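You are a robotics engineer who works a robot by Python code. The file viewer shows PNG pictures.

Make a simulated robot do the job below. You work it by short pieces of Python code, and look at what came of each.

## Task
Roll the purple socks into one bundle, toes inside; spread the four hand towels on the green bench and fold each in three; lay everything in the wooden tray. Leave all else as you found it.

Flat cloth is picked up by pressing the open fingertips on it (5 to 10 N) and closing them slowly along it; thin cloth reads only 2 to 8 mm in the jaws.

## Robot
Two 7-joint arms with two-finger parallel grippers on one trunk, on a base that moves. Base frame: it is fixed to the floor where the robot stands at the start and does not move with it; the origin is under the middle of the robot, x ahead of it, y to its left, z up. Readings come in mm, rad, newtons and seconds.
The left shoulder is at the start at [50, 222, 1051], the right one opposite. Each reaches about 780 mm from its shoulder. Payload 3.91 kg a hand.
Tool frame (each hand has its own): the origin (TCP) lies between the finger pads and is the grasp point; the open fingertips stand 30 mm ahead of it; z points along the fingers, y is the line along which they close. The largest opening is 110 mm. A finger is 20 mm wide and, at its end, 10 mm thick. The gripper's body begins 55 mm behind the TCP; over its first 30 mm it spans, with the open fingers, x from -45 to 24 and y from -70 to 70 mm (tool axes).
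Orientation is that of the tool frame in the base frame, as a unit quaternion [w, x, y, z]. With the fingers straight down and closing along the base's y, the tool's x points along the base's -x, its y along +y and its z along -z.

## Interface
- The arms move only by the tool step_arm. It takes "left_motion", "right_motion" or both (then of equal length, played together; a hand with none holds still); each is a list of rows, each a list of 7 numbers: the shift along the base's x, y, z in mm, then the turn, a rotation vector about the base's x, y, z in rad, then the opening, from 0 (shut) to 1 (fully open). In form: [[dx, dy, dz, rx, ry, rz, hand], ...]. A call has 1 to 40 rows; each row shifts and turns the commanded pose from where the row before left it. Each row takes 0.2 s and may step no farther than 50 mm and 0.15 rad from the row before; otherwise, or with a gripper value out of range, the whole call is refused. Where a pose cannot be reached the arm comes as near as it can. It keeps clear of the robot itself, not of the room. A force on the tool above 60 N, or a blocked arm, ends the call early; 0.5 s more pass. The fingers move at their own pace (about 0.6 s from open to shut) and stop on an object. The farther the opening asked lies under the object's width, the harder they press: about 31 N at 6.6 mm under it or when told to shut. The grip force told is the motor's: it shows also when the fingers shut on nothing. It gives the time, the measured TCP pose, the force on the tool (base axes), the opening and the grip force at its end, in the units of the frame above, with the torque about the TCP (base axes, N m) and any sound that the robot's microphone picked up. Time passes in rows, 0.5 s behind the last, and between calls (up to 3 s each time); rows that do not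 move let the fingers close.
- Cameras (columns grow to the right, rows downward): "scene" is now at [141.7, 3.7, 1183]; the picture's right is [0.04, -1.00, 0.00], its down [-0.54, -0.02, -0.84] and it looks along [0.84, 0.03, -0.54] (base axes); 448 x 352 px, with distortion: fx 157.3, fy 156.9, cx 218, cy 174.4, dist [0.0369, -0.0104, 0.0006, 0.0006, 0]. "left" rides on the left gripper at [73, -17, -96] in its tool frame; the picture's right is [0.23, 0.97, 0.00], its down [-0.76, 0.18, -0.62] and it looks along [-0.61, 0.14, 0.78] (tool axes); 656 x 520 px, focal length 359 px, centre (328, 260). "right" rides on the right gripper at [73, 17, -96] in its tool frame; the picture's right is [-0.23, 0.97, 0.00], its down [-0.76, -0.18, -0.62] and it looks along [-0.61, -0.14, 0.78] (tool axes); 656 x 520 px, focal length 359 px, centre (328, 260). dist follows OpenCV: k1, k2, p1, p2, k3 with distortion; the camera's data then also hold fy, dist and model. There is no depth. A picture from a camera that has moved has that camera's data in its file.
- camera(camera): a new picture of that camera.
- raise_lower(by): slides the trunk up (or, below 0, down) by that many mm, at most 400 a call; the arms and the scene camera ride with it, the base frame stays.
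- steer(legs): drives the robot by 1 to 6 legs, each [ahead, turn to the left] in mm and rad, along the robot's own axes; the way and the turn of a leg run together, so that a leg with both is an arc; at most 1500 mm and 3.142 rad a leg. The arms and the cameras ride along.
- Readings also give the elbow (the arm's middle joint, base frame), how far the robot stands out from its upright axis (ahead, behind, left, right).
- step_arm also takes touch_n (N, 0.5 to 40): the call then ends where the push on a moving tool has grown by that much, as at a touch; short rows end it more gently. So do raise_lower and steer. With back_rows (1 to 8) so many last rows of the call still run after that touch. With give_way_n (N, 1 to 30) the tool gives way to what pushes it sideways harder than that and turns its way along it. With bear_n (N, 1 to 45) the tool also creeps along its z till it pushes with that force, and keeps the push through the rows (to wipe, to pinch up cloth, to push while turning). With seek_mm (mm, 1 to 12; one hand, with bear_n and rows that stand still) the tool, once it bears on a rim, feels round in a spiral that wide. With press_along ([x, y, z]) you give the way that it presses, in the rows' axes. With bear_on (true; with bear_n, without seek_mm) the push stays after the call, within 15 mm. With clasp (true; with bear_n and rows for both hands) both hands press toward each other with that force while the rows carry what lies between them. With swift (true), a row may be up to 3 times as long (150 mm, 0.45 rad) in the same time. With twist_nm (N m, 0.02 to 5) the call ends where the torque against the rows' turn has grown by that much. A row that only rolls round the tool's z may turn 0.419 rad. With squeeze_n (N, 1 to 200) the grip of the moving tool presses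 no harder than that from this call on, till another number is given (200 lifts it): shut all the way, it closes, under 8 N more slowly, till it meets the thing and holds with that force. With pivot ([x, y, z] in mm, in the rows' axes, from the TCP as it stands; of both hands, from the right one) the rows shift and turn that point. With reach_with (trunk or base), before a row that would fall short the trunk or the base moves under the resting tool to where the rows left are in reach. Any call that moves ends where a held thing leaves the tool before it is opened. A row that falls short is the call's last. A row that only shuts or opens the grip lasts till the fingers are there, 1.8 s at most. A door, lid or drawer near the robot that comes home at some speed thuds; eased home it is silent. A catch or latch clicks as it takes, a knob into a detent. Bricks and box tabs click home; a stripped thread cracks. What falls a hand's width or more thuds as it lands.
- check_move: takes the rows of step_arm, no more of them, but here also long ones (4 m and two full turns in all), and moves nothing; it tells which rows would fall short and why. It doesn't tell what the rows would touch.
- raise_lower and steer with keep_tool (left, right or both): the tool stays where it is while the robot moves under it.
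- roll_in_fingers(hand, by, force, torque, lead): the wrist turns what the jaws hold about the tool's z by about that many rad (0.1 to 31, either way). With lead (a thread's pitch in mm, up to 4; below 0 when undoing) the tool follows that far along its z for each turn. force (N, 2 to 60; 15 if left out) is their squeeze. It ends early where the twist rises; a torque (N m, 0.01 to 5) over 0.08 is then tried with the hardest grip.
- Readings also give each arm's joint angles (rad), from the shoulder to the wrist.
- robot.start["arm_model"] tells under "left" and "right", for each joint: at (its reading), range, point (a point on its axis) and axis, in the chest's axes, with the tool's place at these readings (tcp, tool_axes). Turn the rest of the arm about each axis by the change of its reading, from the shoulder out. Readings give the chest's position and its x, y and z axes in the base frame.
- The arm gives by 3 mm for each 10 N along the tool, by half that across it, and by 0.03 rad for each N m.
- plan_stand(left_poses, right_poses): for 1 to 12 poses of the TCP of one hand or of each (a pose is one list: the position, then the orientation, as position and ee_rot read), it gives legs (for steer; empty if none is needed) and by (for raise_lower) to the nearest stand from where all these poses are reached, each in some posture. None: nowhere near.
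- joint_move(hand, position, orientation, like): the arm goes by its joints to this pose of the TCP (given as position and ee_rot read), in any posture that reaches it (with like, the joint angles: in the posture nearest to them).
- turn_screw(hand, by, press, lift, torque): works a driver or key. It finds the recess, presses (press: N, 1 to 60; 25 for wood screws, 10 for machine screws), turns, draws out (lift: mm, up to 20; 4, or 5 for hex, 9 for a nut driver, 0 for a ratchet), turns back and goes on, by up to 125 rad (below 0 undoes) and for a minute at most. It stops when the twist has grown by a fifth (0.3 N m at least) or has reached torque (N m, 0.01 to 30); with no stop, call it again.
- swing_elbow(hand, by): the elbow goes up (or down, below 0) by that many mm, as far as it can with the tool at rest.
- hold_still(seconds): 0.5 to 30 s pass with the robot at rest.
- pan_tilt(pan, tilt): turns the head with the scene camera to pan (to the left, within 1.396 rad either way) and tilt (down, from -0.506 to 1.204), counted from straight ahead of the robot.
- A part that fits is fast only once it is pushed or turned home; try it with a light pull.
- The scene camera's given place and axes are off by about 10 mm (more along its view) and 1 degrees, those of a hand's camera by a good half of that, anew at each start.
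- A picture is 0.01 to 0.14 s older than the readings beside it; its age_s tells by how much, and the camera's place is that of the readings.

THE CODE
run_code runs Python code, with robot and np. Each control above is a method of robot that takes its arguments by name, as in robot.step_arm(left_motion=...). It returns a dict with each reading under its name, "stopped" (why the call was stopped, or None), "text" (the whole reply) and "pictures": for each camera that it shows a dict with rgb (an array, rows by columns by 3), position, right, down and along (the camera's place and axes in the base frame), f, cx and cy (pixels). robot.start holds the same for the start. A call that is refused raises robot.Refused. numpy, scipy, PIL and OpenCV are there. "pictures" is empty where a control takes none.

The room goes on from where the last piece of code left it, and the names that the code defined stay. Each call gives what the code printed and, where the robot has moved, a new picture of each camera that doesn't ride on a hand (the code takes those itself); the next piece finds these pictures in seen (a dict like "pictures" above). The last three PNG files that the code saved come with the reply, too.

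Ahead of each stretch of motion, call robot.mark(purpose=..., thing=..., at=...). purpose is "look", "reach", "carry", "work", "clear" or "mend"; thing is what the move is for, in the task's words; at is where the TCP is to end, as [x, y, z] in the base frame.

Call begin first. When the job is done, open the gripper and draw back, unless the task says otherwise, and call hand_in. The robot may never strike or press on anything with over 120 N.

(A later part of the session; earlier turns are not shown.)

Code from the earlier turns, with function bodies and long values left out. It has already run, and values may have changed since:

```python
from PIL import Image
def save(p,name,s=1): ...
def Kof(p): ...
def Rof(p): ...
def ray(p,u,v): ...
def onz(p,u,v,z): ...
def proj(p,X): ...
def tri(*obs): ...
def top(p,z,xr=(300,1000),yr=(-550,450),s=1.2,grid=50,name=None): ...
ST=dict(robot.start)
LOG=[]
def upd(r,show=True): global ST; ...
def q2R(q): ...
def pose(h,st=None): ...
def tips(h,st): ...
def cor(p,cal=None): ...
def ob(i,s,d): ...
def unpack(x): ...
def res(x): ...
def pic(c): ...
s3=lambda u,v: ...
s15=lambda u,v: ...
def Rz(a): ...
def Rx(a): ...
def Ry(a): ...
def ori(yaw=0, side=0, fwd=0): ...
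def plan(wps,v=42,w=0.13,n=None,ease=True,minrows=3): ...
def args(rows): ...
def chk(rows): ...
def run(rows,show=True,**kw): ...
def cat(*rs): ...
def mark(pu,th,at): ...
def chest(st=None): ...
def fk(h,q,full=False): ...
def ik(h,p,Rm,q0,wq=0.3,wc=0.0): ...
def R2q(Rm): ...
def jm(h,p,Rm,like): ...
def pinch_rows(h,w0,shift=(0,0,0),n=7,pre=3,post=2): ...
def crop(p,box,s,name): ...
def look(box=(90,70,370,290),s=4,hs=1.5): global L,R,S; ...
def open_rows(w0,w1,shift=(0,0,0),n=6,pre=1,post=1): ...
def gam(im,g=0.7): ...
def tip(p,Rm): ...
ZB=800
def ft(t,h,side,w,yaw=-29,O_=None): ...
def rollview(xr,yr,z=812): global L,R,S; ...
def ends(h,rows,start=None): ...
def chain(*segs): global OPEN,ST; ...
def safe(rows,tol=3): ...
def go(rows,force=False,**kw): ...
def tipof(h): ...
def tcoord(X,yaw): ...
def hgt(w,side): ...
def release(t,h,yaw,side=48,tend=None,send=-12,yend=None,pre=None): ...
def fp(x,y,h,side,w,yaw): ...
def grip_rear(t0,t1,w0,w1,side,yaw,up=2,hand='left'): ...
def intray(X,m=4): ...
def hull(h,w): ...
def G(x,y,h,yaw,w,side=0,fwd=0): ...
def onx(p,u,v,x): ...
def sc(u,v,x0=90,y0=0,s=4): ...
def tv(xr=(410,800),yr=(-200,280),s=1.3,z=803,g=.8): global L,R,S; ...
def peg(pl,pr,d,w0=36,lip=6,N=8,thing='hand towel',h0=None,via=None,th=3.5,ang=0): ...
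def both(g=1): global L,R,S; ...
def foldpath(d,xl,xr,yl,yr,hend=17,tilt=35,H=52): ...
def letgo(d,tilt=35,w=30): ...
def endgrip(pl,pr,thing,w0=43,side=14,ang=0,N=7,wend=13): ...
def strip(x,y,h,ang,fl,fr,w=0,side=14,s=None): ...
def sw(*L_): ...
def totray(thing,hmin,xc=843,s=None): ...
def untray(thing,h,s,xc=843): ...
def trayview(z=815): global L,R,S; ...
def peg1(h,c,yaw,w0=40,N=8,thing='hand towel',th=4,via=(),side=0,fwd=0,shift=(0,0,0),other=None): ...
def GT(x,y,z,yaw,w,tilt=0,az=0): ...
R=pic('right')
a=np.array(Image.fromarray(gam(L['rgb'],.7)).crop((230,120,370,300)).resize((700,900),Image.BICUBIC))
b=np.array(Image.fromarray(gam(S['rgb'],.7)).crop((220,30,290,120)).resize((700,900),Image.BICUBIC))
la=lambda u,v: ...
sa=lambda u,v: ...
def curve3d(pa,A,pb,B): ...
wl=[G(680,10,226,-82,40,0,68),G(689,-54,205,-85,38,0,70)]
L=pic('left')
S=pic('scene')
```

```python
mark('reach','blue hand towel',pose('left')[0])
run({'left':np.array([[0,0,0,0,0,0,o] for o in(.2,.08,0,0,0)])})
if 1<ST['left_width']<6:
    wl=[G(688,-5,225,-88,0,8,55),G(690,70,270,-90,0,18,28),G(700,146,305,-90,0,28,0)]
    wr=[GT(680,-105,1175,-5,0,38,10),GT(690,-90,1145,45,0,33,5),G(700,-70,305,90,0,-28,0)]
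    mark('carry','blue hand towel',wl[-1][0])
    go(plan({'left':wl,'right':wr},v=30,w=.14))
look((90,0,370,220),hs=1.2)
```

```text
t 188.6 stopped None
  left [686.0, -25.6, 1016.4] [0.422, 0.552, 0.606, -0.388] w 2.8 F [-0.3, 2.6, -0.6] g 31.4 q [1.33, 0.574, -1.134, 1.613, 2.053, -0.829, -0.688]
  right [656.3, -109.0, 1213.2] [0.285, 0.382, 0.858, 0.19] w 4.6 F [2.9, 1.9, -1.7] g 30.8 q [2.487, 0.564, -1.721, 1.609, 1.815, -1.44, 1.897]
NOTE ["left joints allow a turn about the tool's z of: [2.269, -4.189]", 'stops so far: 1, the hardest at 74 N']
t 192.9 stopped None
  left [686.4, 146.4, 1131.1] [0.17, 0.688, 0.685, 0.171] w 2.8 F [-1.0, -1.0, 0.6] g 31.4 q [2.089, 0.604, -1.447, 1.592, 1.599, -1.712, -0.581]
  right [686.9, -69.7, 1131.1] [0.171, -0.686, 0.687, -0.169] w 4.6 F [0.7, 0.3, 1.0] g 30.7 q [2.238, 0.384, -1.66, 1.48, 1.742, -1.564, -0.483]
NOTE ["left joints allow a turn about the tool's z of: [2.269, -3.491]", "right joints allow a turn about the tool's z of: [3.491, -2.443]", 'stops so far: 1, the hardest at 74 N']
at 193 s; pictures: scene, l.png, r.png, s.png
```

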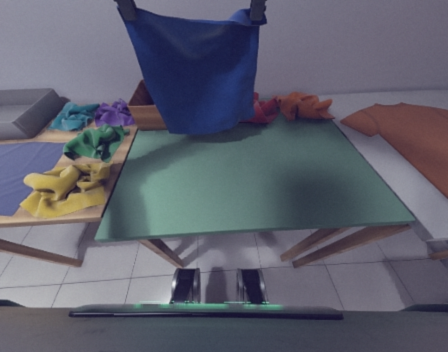

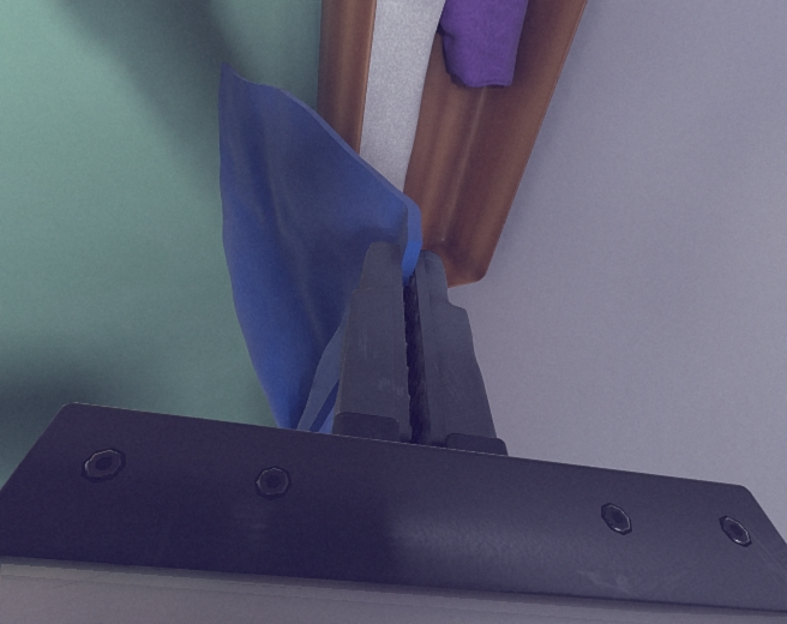

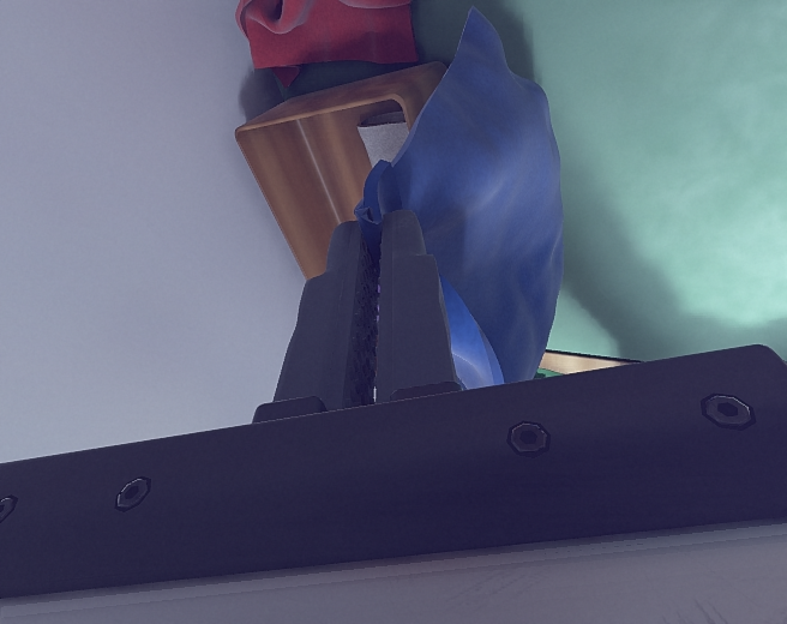

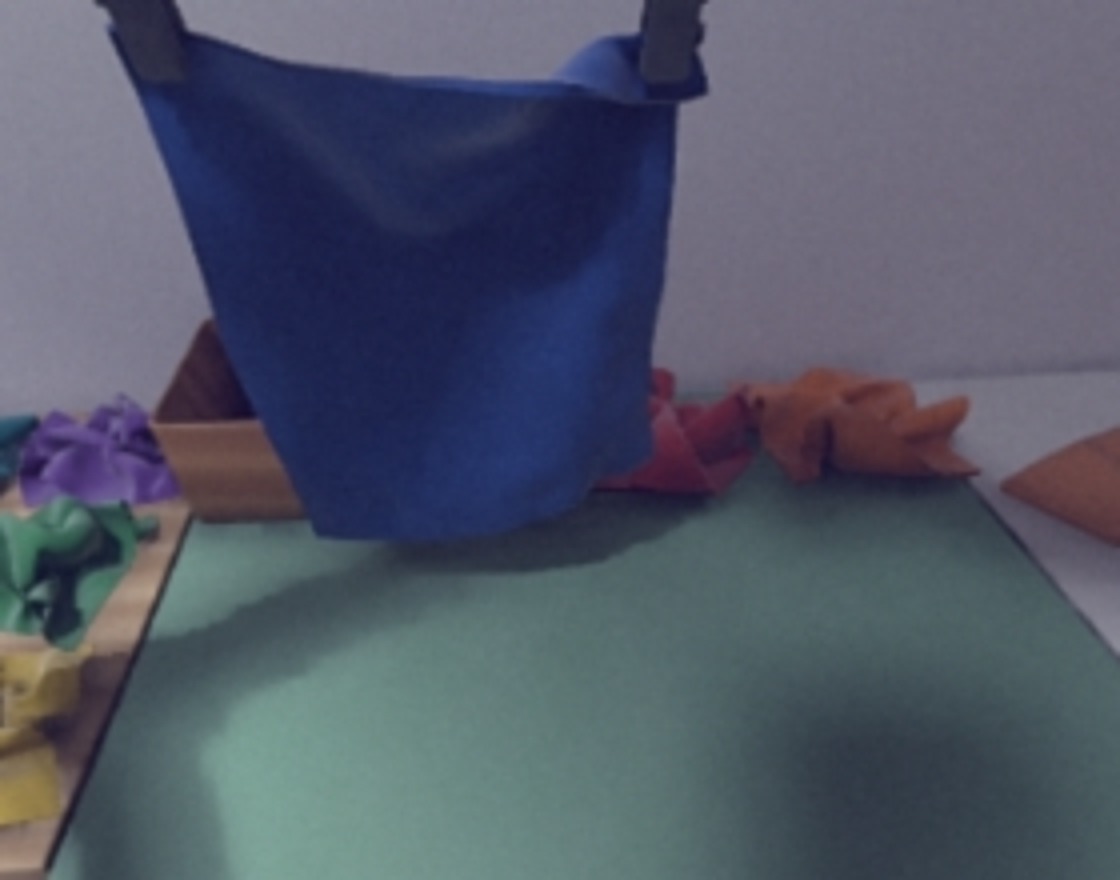

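```python
def laydown(thing,yl,yr,sl,sr,Lw=270,x0=465):
    """sl,sr: cloth between the held edge and the fingertips"""
    wp={}
    for h,y,s,yaw,sg in(('left',yl,sl,-90,1),('right',yr,sr,90,-1)):
        fl=Lw-s;xe=x0+s-4
        wp[h]=[G(746,y,fl+28,yaw,0,28*sg),G(xe+140,y,150,yaw,0,18*sg),G(xe+27,y,38,yaw,0,0),G(xe,y,24,yaw,0,-8*sg),G(xe,y,12,yaw,0,-10*sg)]
    mark('work',thing,wp['left'][-1][0]);go(plan(wp,v=32,w=.13))
    a={};b={}
    for h,y,s,yaw,sg in(('left',yl,sl,-90,1),('right',yr,sr,90,-1)):
        xe=x0+s-4;a[h]=[G(xe-10,y,16,yaw,36,-10*sg)];b[h]=[G(x0+25,y,60,yaw,38,0)]
    mark('clear',thing,b['left'][-1][0]);go(chain((a,dict(n=3,ease=False)),(b,dict(n=3,ease=False))),show=False)
laydown('blue hand towel',158,-74,18,44)
tv(g=.65)
```

```text
t 197.1 stopped None
  left [482.8, 158.2, 840.7] [-0.058, 0.703, 0.706, -0.059] w 2.8 F [0.3, 0.2, 2.0] g 30.8 q [1.587, 0.88, -1.688, 2.283, 1.674, -1.513, -0.171]
  right [509.0, -73.8, 841.5] [-0.058, -0.704, 0.705, 0.062] w 4.6 F [-0.5, 0.5, 0.7] g 31.1 q [1.791, 0.506, -1.89, 2.063, 1.82, -1.304, -0.103]
NOTE ["left joints allow a turn about the tool's z of: [2.793, -3.142]", "right joints allow a turn about the tool's z of: [3.665, -2.793]", 'stops so far: 1, the hardest at 74 N']
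NOTE ["left joints allow a turn about the tool's z of: [2.793, -3.142]", "right joints allow a turn about the tool's z of: [3.665, -3.142]", 'stops so far: 1, the hardest at 74 N']
at 199 s; pictures: scene, s.png, a.png
```

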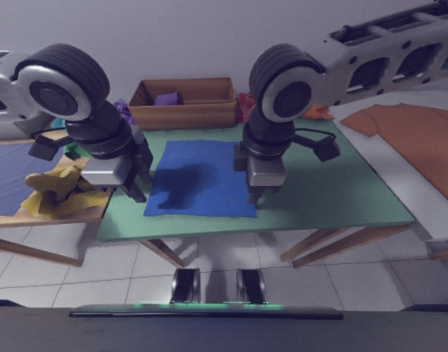

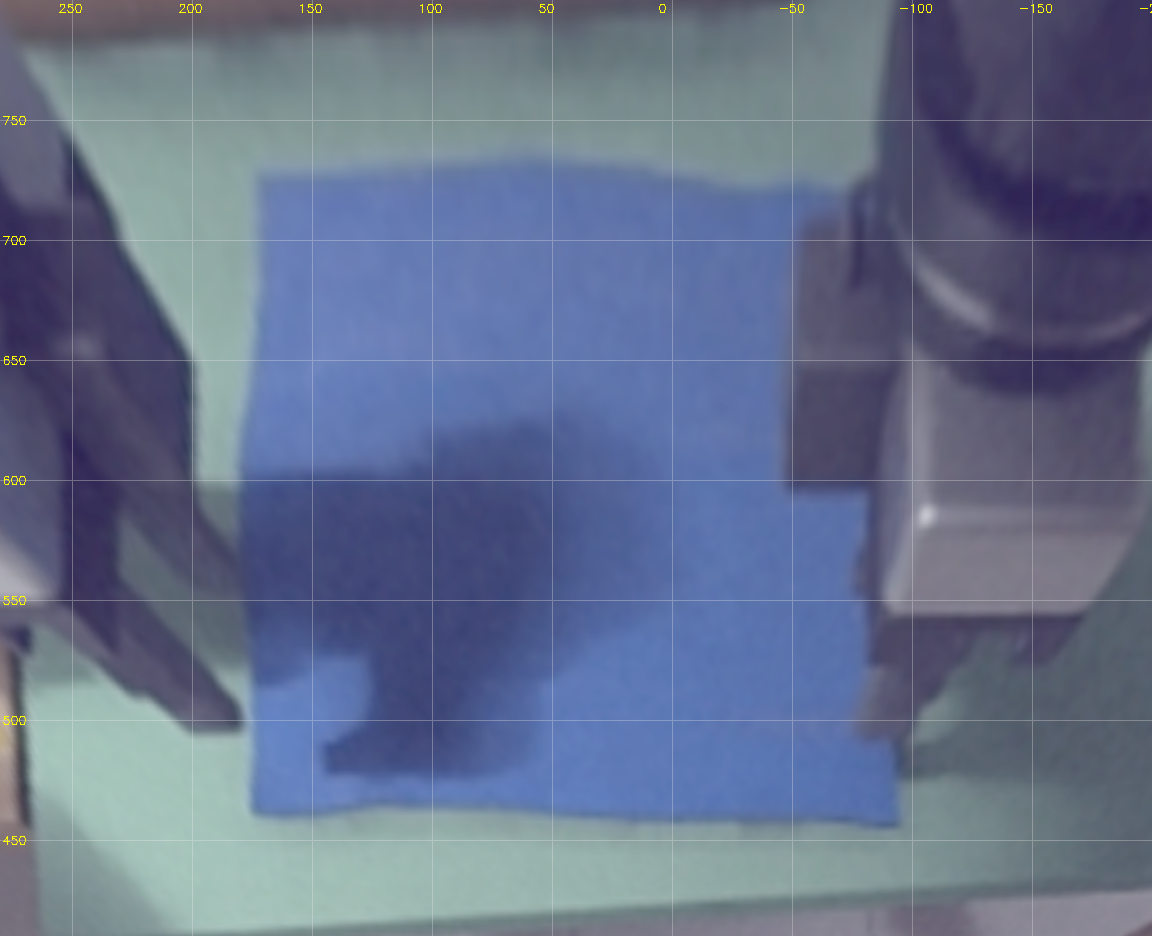

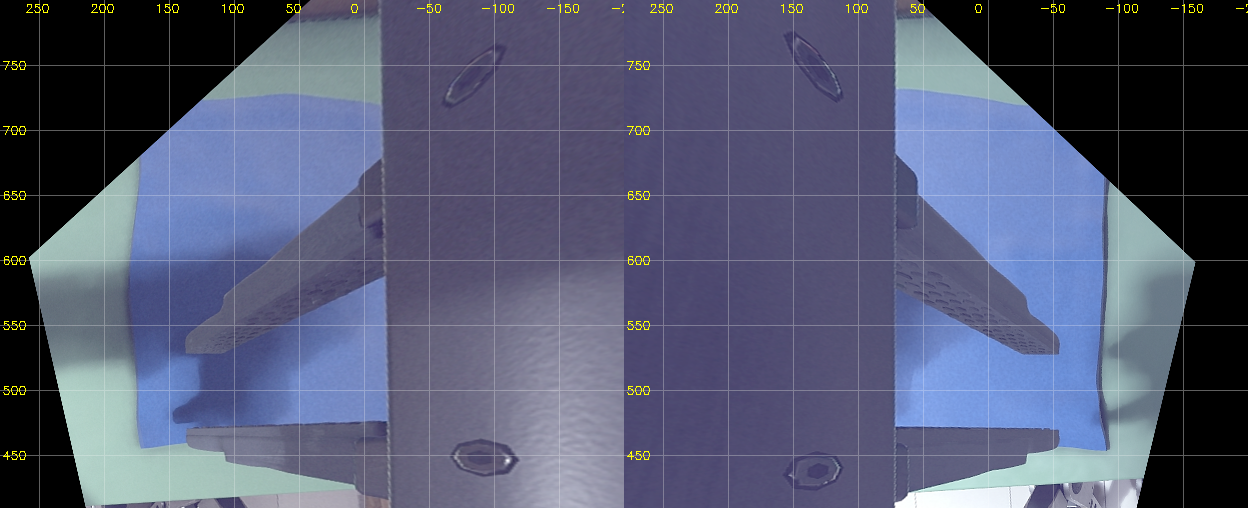

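```python
def fold1(thing,pl,pr,far_l,far_r,reach=126,w0=36):
    peg(pl,pr,+1,thing=thing,w0=w0);both(.7)
    if min(ST['left_width'],ST['right_width'])<2: print('MISSED');return False
    f=foldpath(+1,pl[0]+reach,pr[0]+reach,pl[1]+1,pr[1]-1)
    mark('work',thing,f['left'][-1][0]);go(plan(f,v=20,w=.14))
    if min(ST['left_width'],ST['right_width'])<1.5: print('LOST');tv();return False
    a,b=letgo(+1)
    b['left'].append(G(far_l[0]-24,far_l[1],55,-90,36));b['right'].append(G(far_r[0]-24,far_r[1],55,90,36))
    mark('reach',thing,b['left'][-1][0]);go(chain((a,dict(n=2,ease=False)),(b,dict(v=26,w=.14))),show=False)
    tv(g=.65);return True
fold1('blue hand towel',(457,156),(455,-73),(722,155),(718,-75))
```

```text
NOTE ["left joints allow a turn about the tool's z of: [2.967, -2.967]", "right joints allow a turn about the tool's z of: [2.793, -3.142]", 'stops so far: 1, the hardest at 74 N']
t 202.5 stopped None
  left [495.7, 155.6, 833.1] [0.001, 0.708, 0.706, 0.003] w 3.9 F [-2.1, 0.8, 8.1] g 31.0 q [1.583, 0.88, -1.71, 2.347, 1.48, -1.477, -0.099]
  right [493.0, -72.3, 833.4] [-0.003, 0.708, -0.706, 0.003] w 6.7 F [-3.2, -2.0, 7.7] g 7.2 q [1.831, 0.485, -1.937, 2.231, 1.602, -1.243, 0.122]
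NOTE ["left joints allow a turn about the tool's z of: [2.793, -3.142]", "right joints allow a turn about the tool's z of: [2.793, -2.967]", 'stops so far: 1, the hardest at 74 N']
t 204.8 stopped None
  left [600.7, 157.7, 839.1] [-0.215, 0.674, 0.674, -0.213] w 3.9 F [2.2, 0.8, 0.5] g 30.6 q [1.513, 0.543, -1.682, 1.388, 2.011, -1.833, -0.693]
  right [599.0, -74.3, 838.4] [-0.215, -0.672, 0.675, 0.216] w 5.5 F [-0.8, -0.6, 1.0] g 4.2 q [1.604, 0.298, -1.838, 1.276, 2.178, -1.703, -0.639]
NOTE ["left joints allow a turn about the tool's z of: [2.269, -4.014]", "right joints allow a turn about the tool's z of: [4.014, -2.443]", 'stops so far: 1, the hardest at 74 N']
NOTE ["left joints allow a turn about the tool's z of: [2.269, -3.665]", "right joints allow a turn about the tool's z of: [3.84, -2.443]", 'stops so far: 1, the hardest at 74 N']
at 207 s; pictures: scene, b.png, s.png, a.png
```

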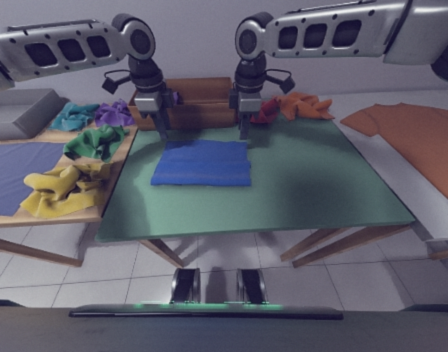

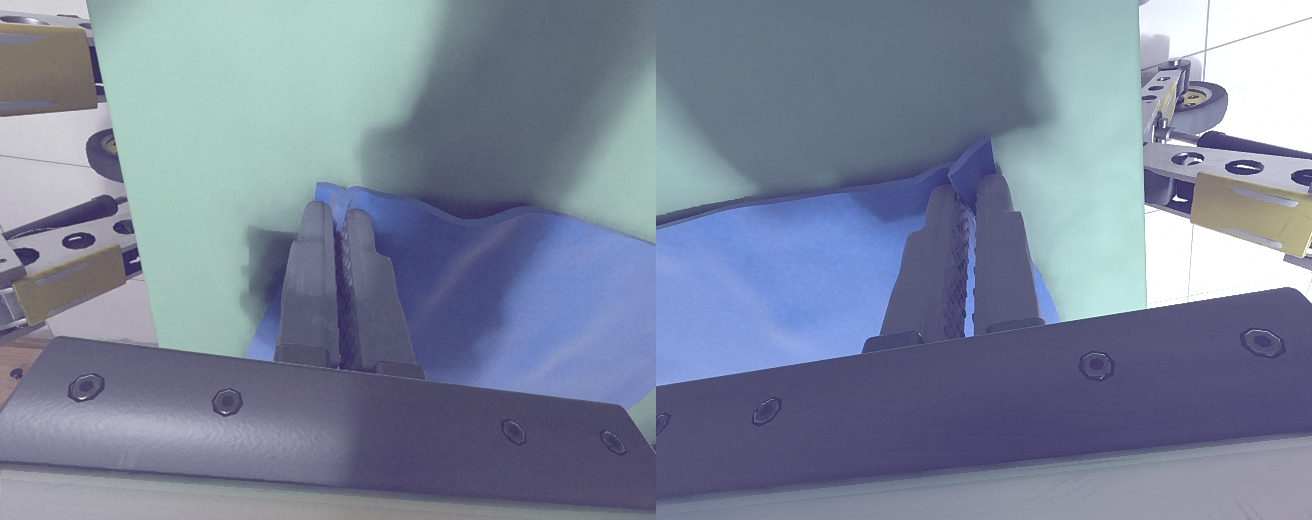

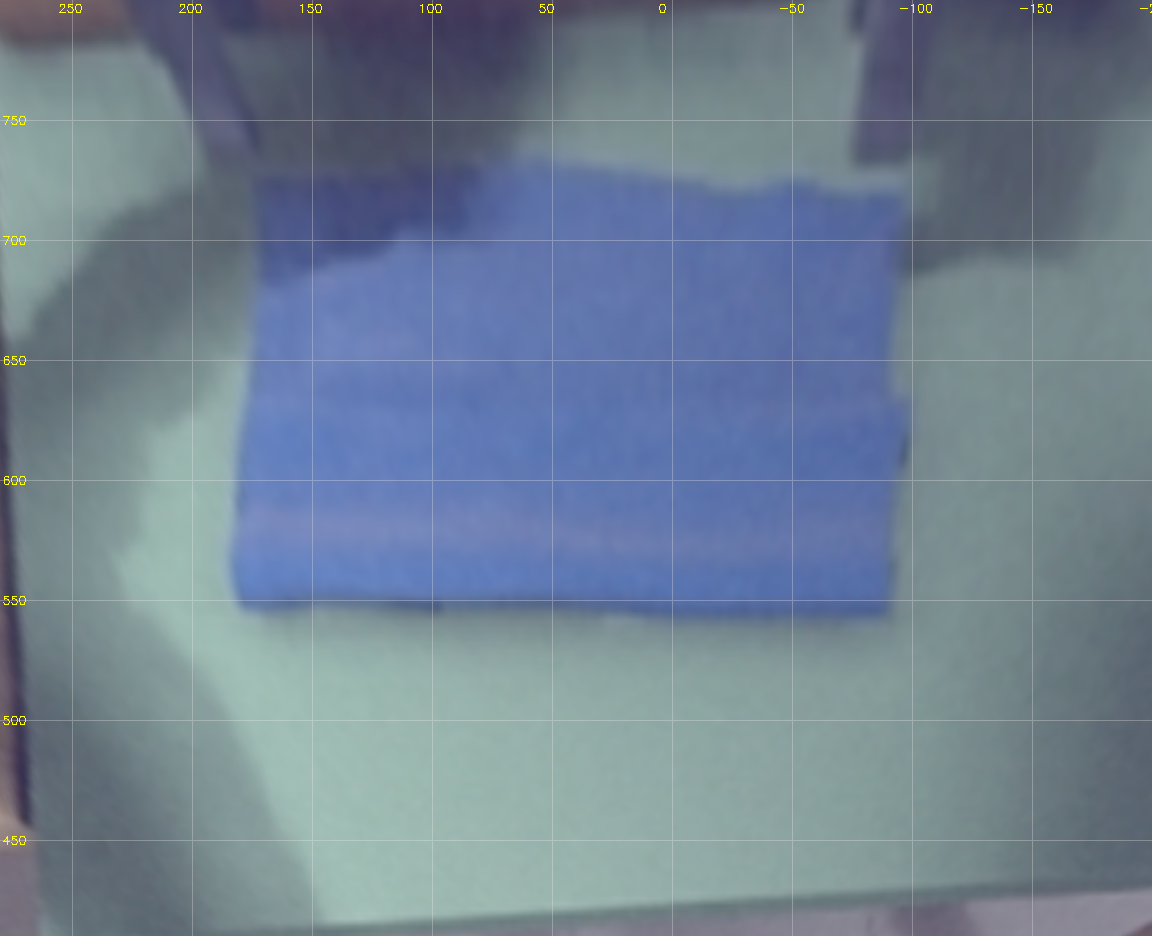

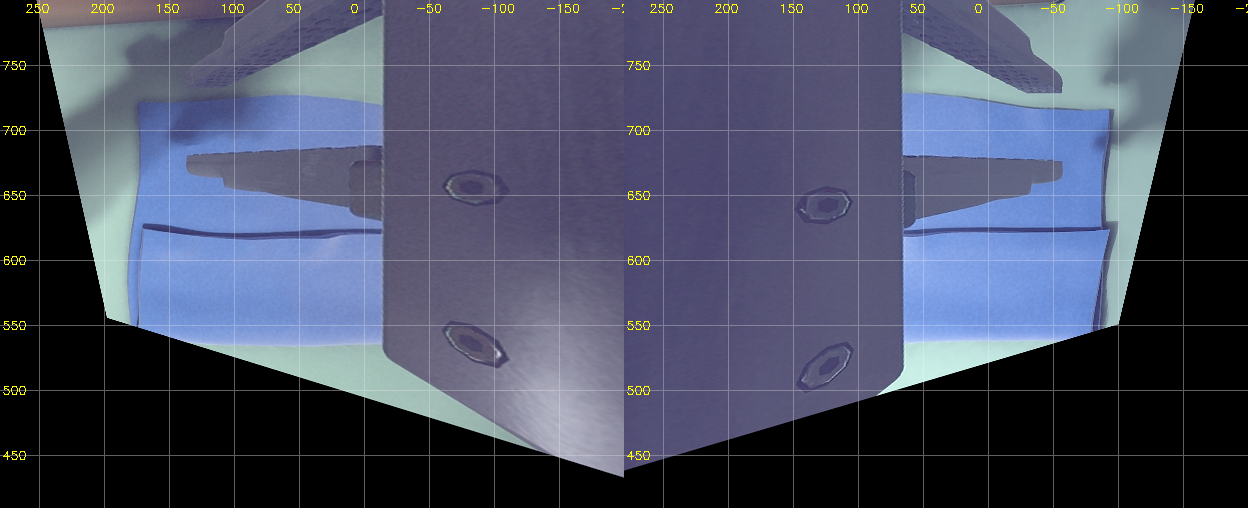

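```python
def fold2(thing,pl,pr,xl,xr,w0=36):
    peg(pl,pr,-1,thing=thing,w0=w0);both(.7)
    if min(ST['left_width'],ST['right_width'])<2: print('MISSED');return False
    f=foldpath(-1,xl,xr,pl[1]+1,pr[1]-1,hend=22,H=58)
    mark('work',thing,f['left'][-1][0]);go(plan(f,v=20,w=.14))
    if min(ST['left_width'],ST['right_width'])<1.5: print('LOST');tv();return False
    a,b=letgo(-1)
    b['left']+=[G(xl-12,pl[1]+4,68,-45,43,5),G(xl,pl[1]+2,48,0,43,-14)];b['right']+=[G(xr-12,pr[1]-5,68,45,43,-5),G(xr,pr[1]-4,48,0,43,14)]
    mark('reach',thing,b['left'][-1][0]);go(chain((a,dict(n=2,ease=False)),(b,dict(v=26,w=.14))),show=False)
    tv(z=808,g=.65);return True
fold2('blue hand towel',(721,155),(716,-77),589,587)
```

```text
NOTE ["left joints allow a turn about the tool's z of: [2.269, -3.665]", "right joints allow a turn about the tool's z of: [3.84, -2.443]", 'stops so far: 1, the hardest at 74 N']
t 210.8 stopped None
  left [682.7, 154.9, 832.8] [0.001, 0.705, 0.709, 0.001] w 7.1 F [2.3, 0.6, 8.2] g 5.2 q [1.595, 0.606, -1.709, 1.55, 1.593, -1.447, -0.621]
  right [677.7, -76.6, 833.2] [0.006, -0.705, 0.709, -0.002] w 6.9 F [1.6, -0.9, 7.9] g 6.4 q [1.723, 0.37, -1.892, 1.482, 1.733, -1.312, -0.497]
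NOTE ["left joints allow a turn about the tool's z of: [2.269, -3.491]", "right joints allow a turn about the tool's z of: [3.665, -2.443]", 'stops so far: 1, the hardest at 74 N']
t 213.2 stopped None
  left [571.0, 156.3, 842.5] [0.209, 0.675, 0.674, 0.213] w 3.9 F [-1.5, -0.7, 2.5] g 30.6 q [1.593, 0.881, -1.848, 2.449, 0.768, -1.438, 0.108]
  right [568.8, -78.5, 842.5] [-0.207, 0.676, -0.676, 0.209] w 3.9 F [2.0, 1.5, 0.9] g 31.1 q [1.854, 0.445, -2.054, 2.327, 0.925, -1.354, 0.452]
NOTE ["left joints allow a turn about the tool's z of: [3.491, -4.189]", "right joints allow a turn about the tool's z of: [3.316, -4.014]", 'stops so far: 1, the hardest at 74 N']
Traceback (most recent call last):
  File "code73", line 12, in <module>
    fold2('blue hand towel',(721,155),(716,-77),589,587)
    ~~~~~^^^^^^^^^^^^^^^^^^^^^^^^^^^^^^^^^^^^^^^^^^^^^^^
  File "code73", line 10, in fold2
    mark('reach',thing,b['left'][-1][0]);go(chain((a,dict(n=2,ease=False)),(b,dict(v=26,w=.14))),show=False)
                                         ~~^^^^^^^^^^^^^^^^^^^^^^^^^^^^^^^^^^^^^^^^^^^^^^^^^^^^^^^^^^^^^^^^^
  File "code23", line 42, in go
    if 'every row is in reach' not in c['text'] and not force: raise Exception(c['text'])
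                                                               ^^^^^^^^^^^^^^^^^^^^^^^^^^
Exception: left hand would fall short: row 4 (row 4: joint 4 at its end (1 is at the shoulder); short by 12.0 mm and 0.0 rad; another posture of the arm reaches the last pose; with reach_with the robot looks for a place from which the rows are in reach)
at 213 s; pictures: scene, b.png
```

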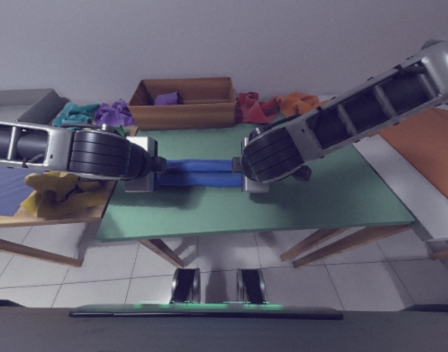

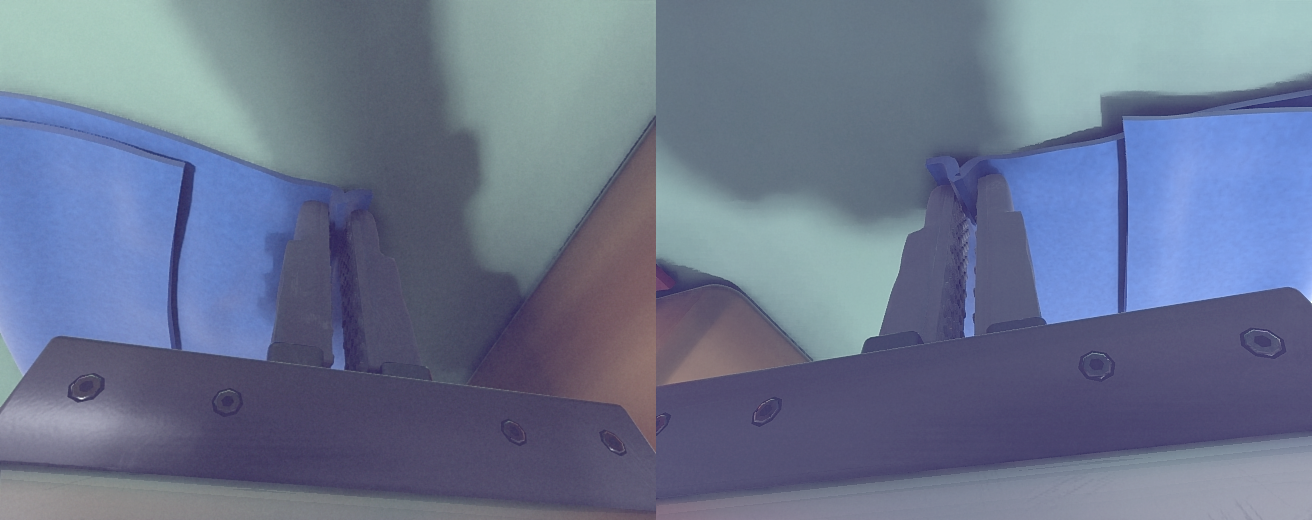

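```python
def letgo(d,tilt=35,w=30):
    a={};b={}
    for h,yaw,sg in(('left',-90,-1),('right',90,1)):
        p=tipof(h);hh=p[2]-ZB
        a[h]=[G(p[0]-d*4,p[1],hh+7,yaw,w,sg*d*(tilt if d>0 else 32))]
        b[h]=[G(p[0]+d*(22 if d>0 else 18),p[1],hh+30,yaw,w,sg*d*(tilt if d>0 else 20))]
    return a,b
xl,xr,pl,pr=589,587,(721,155),(716,-77)
a,b=letgo(-1)
b['left']+=[G(xl-12,pl[1]+4,68,-45,43,0),G(xl,pl[1]+2,48,0,43,-14)];b['right']+=[G(xr-12,pr[1]-5,68,45,43,0),G(xr,pr[1]-4,48,0,43,14)]
mark('reach','blue hand towel',b['left'][-1][0]);go(chain((a,dict(n=2,ease=False)),(b,dict(v=26,w=.14))),show=False)
tv(z=808,g=.65)
```

```text
NOTE ["left joints allow a turn about the tool's z of: [4.014, -1.92]", "right joints allow a turn about the tool's z of: [2.094, -4.189]", 'stops so far: 1, the hardest at 74 N']
at 217 s; pictures: scene, s.png, a.png
```

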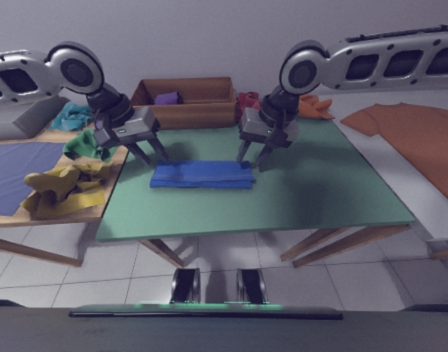

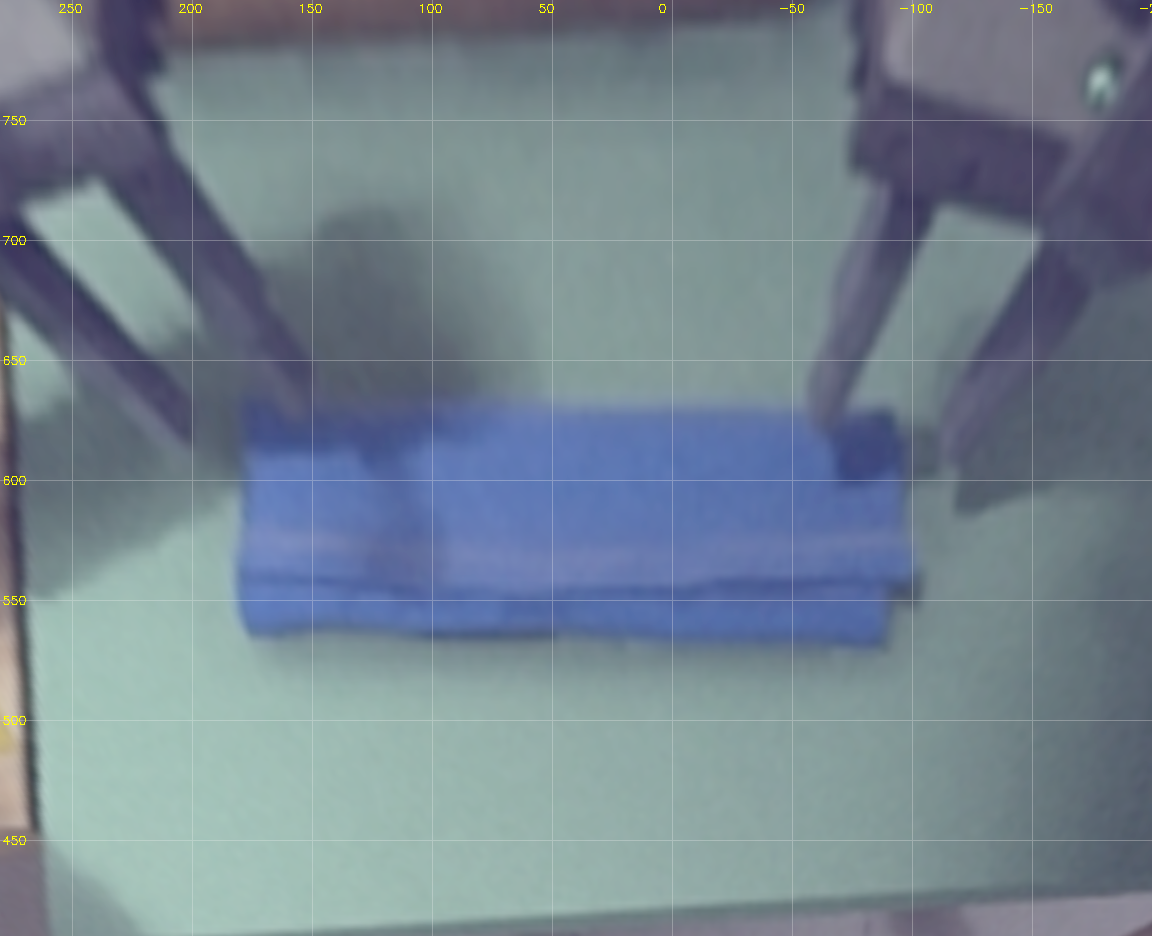

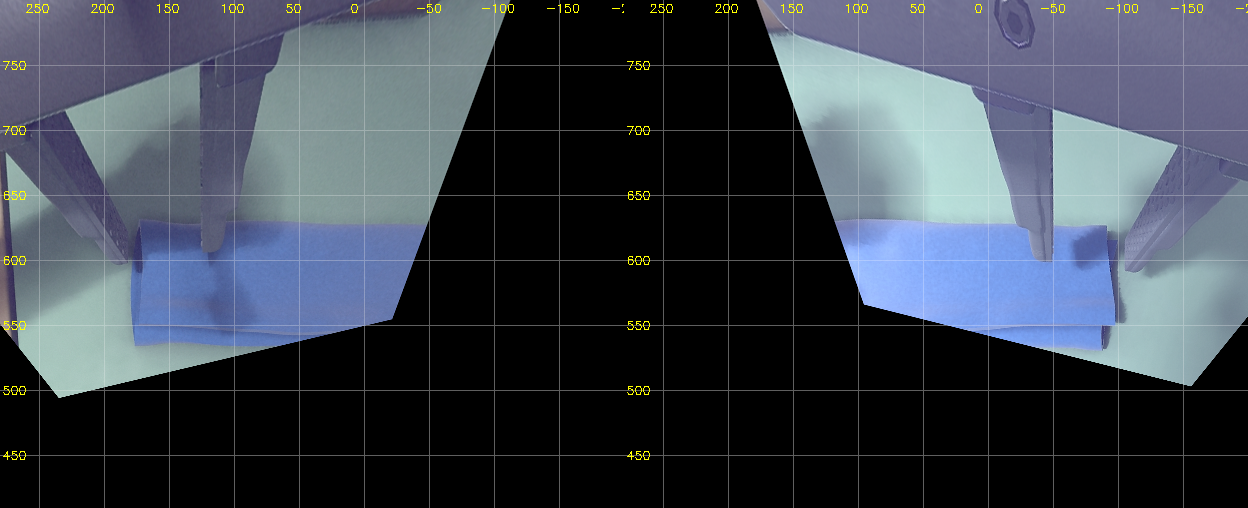

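```python
endgrip((582,178),(580,-95),'blue hand towel')
if min(ST['left_width'],ST['right_width'])>6:
    sp=np.linalg.norm(tipof('left')-tipof('right'));c=(tipof('left')+tipof('right'))/2
    wp=sw(strip(c[0]+4,c[1]+2,55,0,0,0),strip(685,75,138,2,6,9,s=sp+4))
    mark('carry','blue hand towel',wp['left'][-1][0]);go(plan(wp,v=28))
both(.7);crop(S,(100,40,340,220),4,'s.png')
```

```text
NOTE ["left joints allow a turn about the tool's z of: [4.014, -1.92]", "right joints allow a turn about the tool's z of: [1.745, -4.189]", 'stops so far: 1, the hardest at 74 N']
t 220.3 stopped None
  left [581.6, 150.5, 835.5] [0.003, 0.0, 0.992, -0.124] w 9.9 F [-0.1, 3.1, 5.2] g 29.1 q [1.555, 0.923, -1.67, 2.039, 1.62, -1.25, 1.098]
  right [579.9, -67.7, 836.7] [0.002, -0.003, 0.992, 0.124] w 8.5 F [-0.5, -2.2, 5.0] g 28.2 q [1.777, 0.609, -1.922, 1.972, 1.705, -1.052, 1.29]
NOTE ["left joints allow a turn about the tool's z of: [4.014, -1.92]", "right joints allow a turn about the tool's z of: [1.745, -4.189]", 'stops so far: 1, the hardest at 74 N']
t 222.6 stopped None
  left [677.8, 185.0, 964.9] [0.051, -0.022, 0.992, -0.116] w 9.0 F [-0.3, 1.7, -0.8] g 26.7 q [1.773, 0.827, -1.538, 1.655, 1.796, -1.496, 0.892]
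  right [684.2, -36.4, 964.5] [0.073, -0.009, 0.99, 0.121] w 7.8 F [-0.3, 0.2, 0.6] g 26.6 q [1.922, 0.422, -1.749, 1.536, 1.878, -1.272, 1.065]
NOTE ["left joints allow a turn about the tool's z of: [3.84, -2.094]", "right joints allow a turn about the tool's z of: [2.443, -4.014]", 'stops so far: 1, the hardest at 74 N']
at 223 s; pictures: scene, b.png, s.png
```

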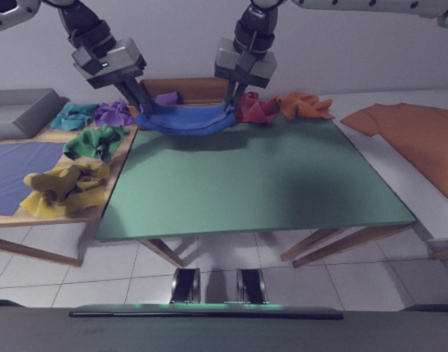

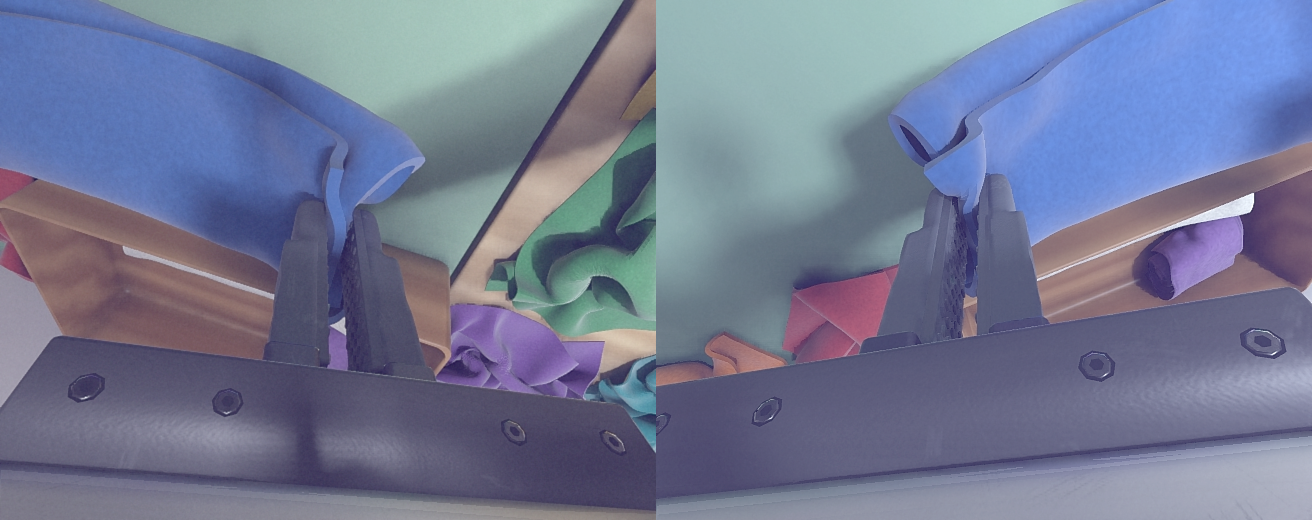

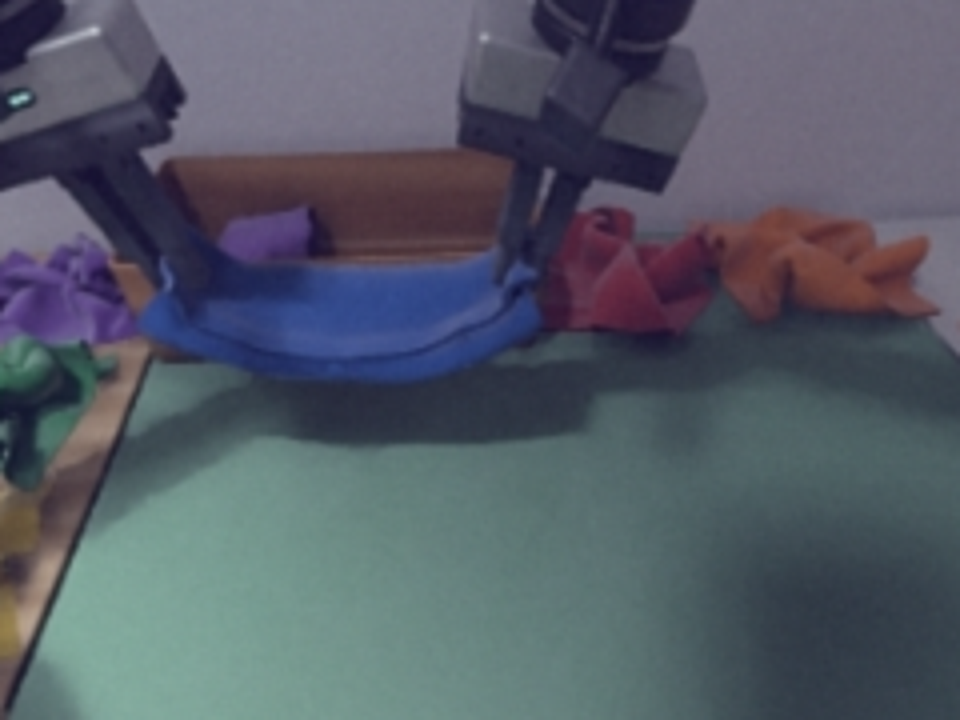

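```python
hh,ss=totray('blue hand towel',40,xc=841,s=sp+8)
def untray(thing,h,s,xc=843):
    a=sw(strip(xc,116,h+2,3.4,10,17,w=42,side=8,s=s+16))
    b=sw(strip(xc-8,116,h+60,3.4,10,17,w=42,side=8,s=s+18),strip(xc-25,106,185,3.4,6,16,w=42,side=8,s=s+42))
    mark('clear',thing,b['left'][-1][0])
    go(chain((a,dict(n=3,ease=False)),(b,dict(v=32))))
untray('blue hand towel',hh,ss,xc=841);trayview(z=830)
```

```text
t 225.8 stopped None
  left [829.1, 226.0, 868.6] [0.092, -0.035, 0.993, -0.071] w 9.0 F [-0.1, -0.1, 0.7] g 26.9 q [1.567, 0.464, -1.571, 0.831, 1.628, -1.344, 0.431]
  right [838.0, 6.1, 868.2] [0.147, -0.018, 0.986, 0.073] w 7.8 F [0.4, 1.2, 1.9] g 26.2 q [1.616, -0.122, -1.806, 0.489, 1.765, -1.171, 0.569]
NOTE ["left joints allow a turn about the tool's z of: [3.316, -2.618]", "right joints allow a turn about the tool's z of: [2.443, -3.491]", 'stops so far: 1, the hardest at 74 N']
t 228.4 stopped None
  left [805.0, 236.2, 1014.6] [0.052, -0.034, 0.996, -0.066] w 42.3 F [0.7, -0.5, 0.8] g 0.1 q [1.834, 0.419, -1.557, 0.71, 1.726, -1.689, 0.389]
  right [815.5, -24.4, 1013.2] [0.138, -0.018, 0.988, 0.074] w 42.3 F [1.0, -0.2, 0.8] g 0.1 q [1.892, 0.012, -1.74, 0.658, 1.854, -1.414, 0.606]
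NOTE ["left joints allow a turn about the tool's z of: [3.316, -2.618]", "right joints allow a turn about the tool's z of: [2.443, -3.491]", 'stops so far: 1, the hardest at 74 N']
at 228 s; pictures: scene, b.png, a.png
```

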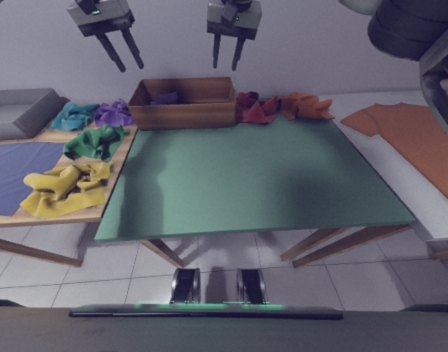

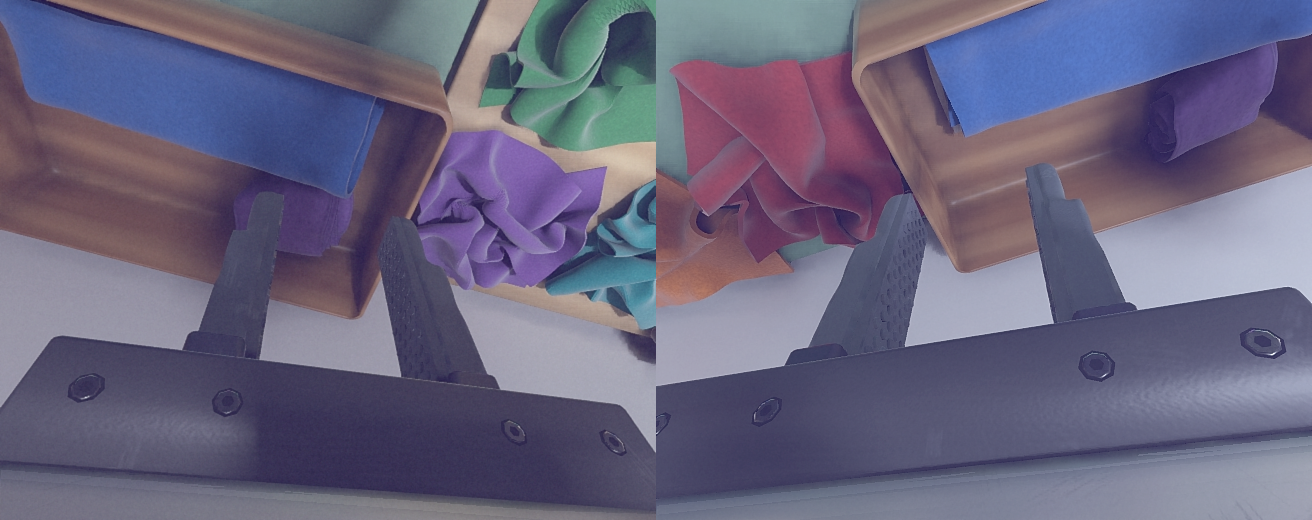

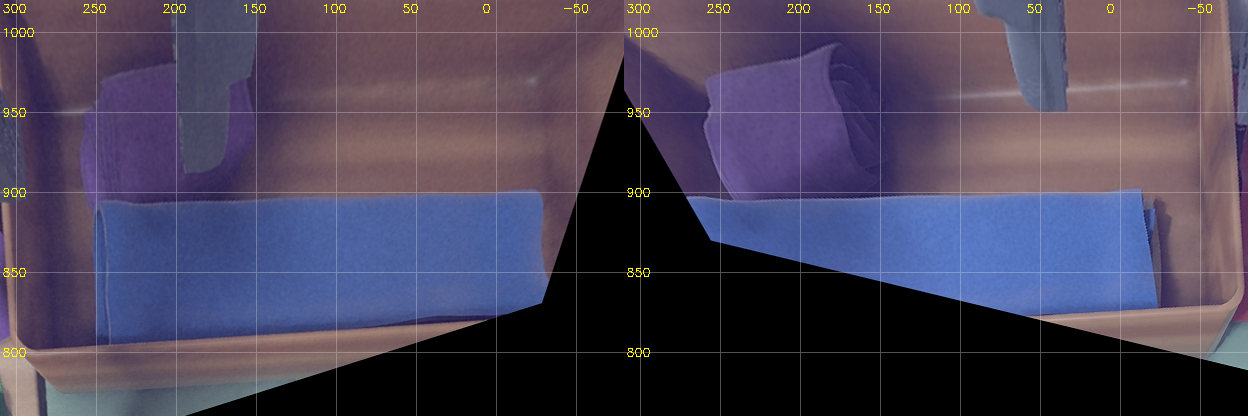

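```python
Rt=[cor(p) for p in LOG if p['cam']=='right']
print([(i,p['state']['time_s']) for i,p in enumerate(Rt)][-22:])
im=Image.fromarray(gam(R['rgb'],.7)).crop((0,30,300,330)).resize((900,900),Image.BICUBIC);im.save('r.png')
Image.fromarray(gam(top(R,810,(790,1050),(-300,-40),3.4,grid=20),.7)).save('a.png')
crop(S,(225,80,345,135),10,'s.png')
```

```text
[(16, 139.6), (17, 142.0), (18, 145.4), (19, 147.9), (20, 151.9), (21, 155.3), (22, 157.2), (23, 160.2), (24, 163.7), (25, 166.9), (26, 171.0), (27, 174.7), (28, 180.1), (29, 180.1), (30, 192.9), (31, 199.0), (32, 202.5), (33, 207.3), (34, 210.8), (35, 217.1), (36, 222.6), (37, 228.4)]
at 228 s; pictures: r.png, a.png, s.png
```

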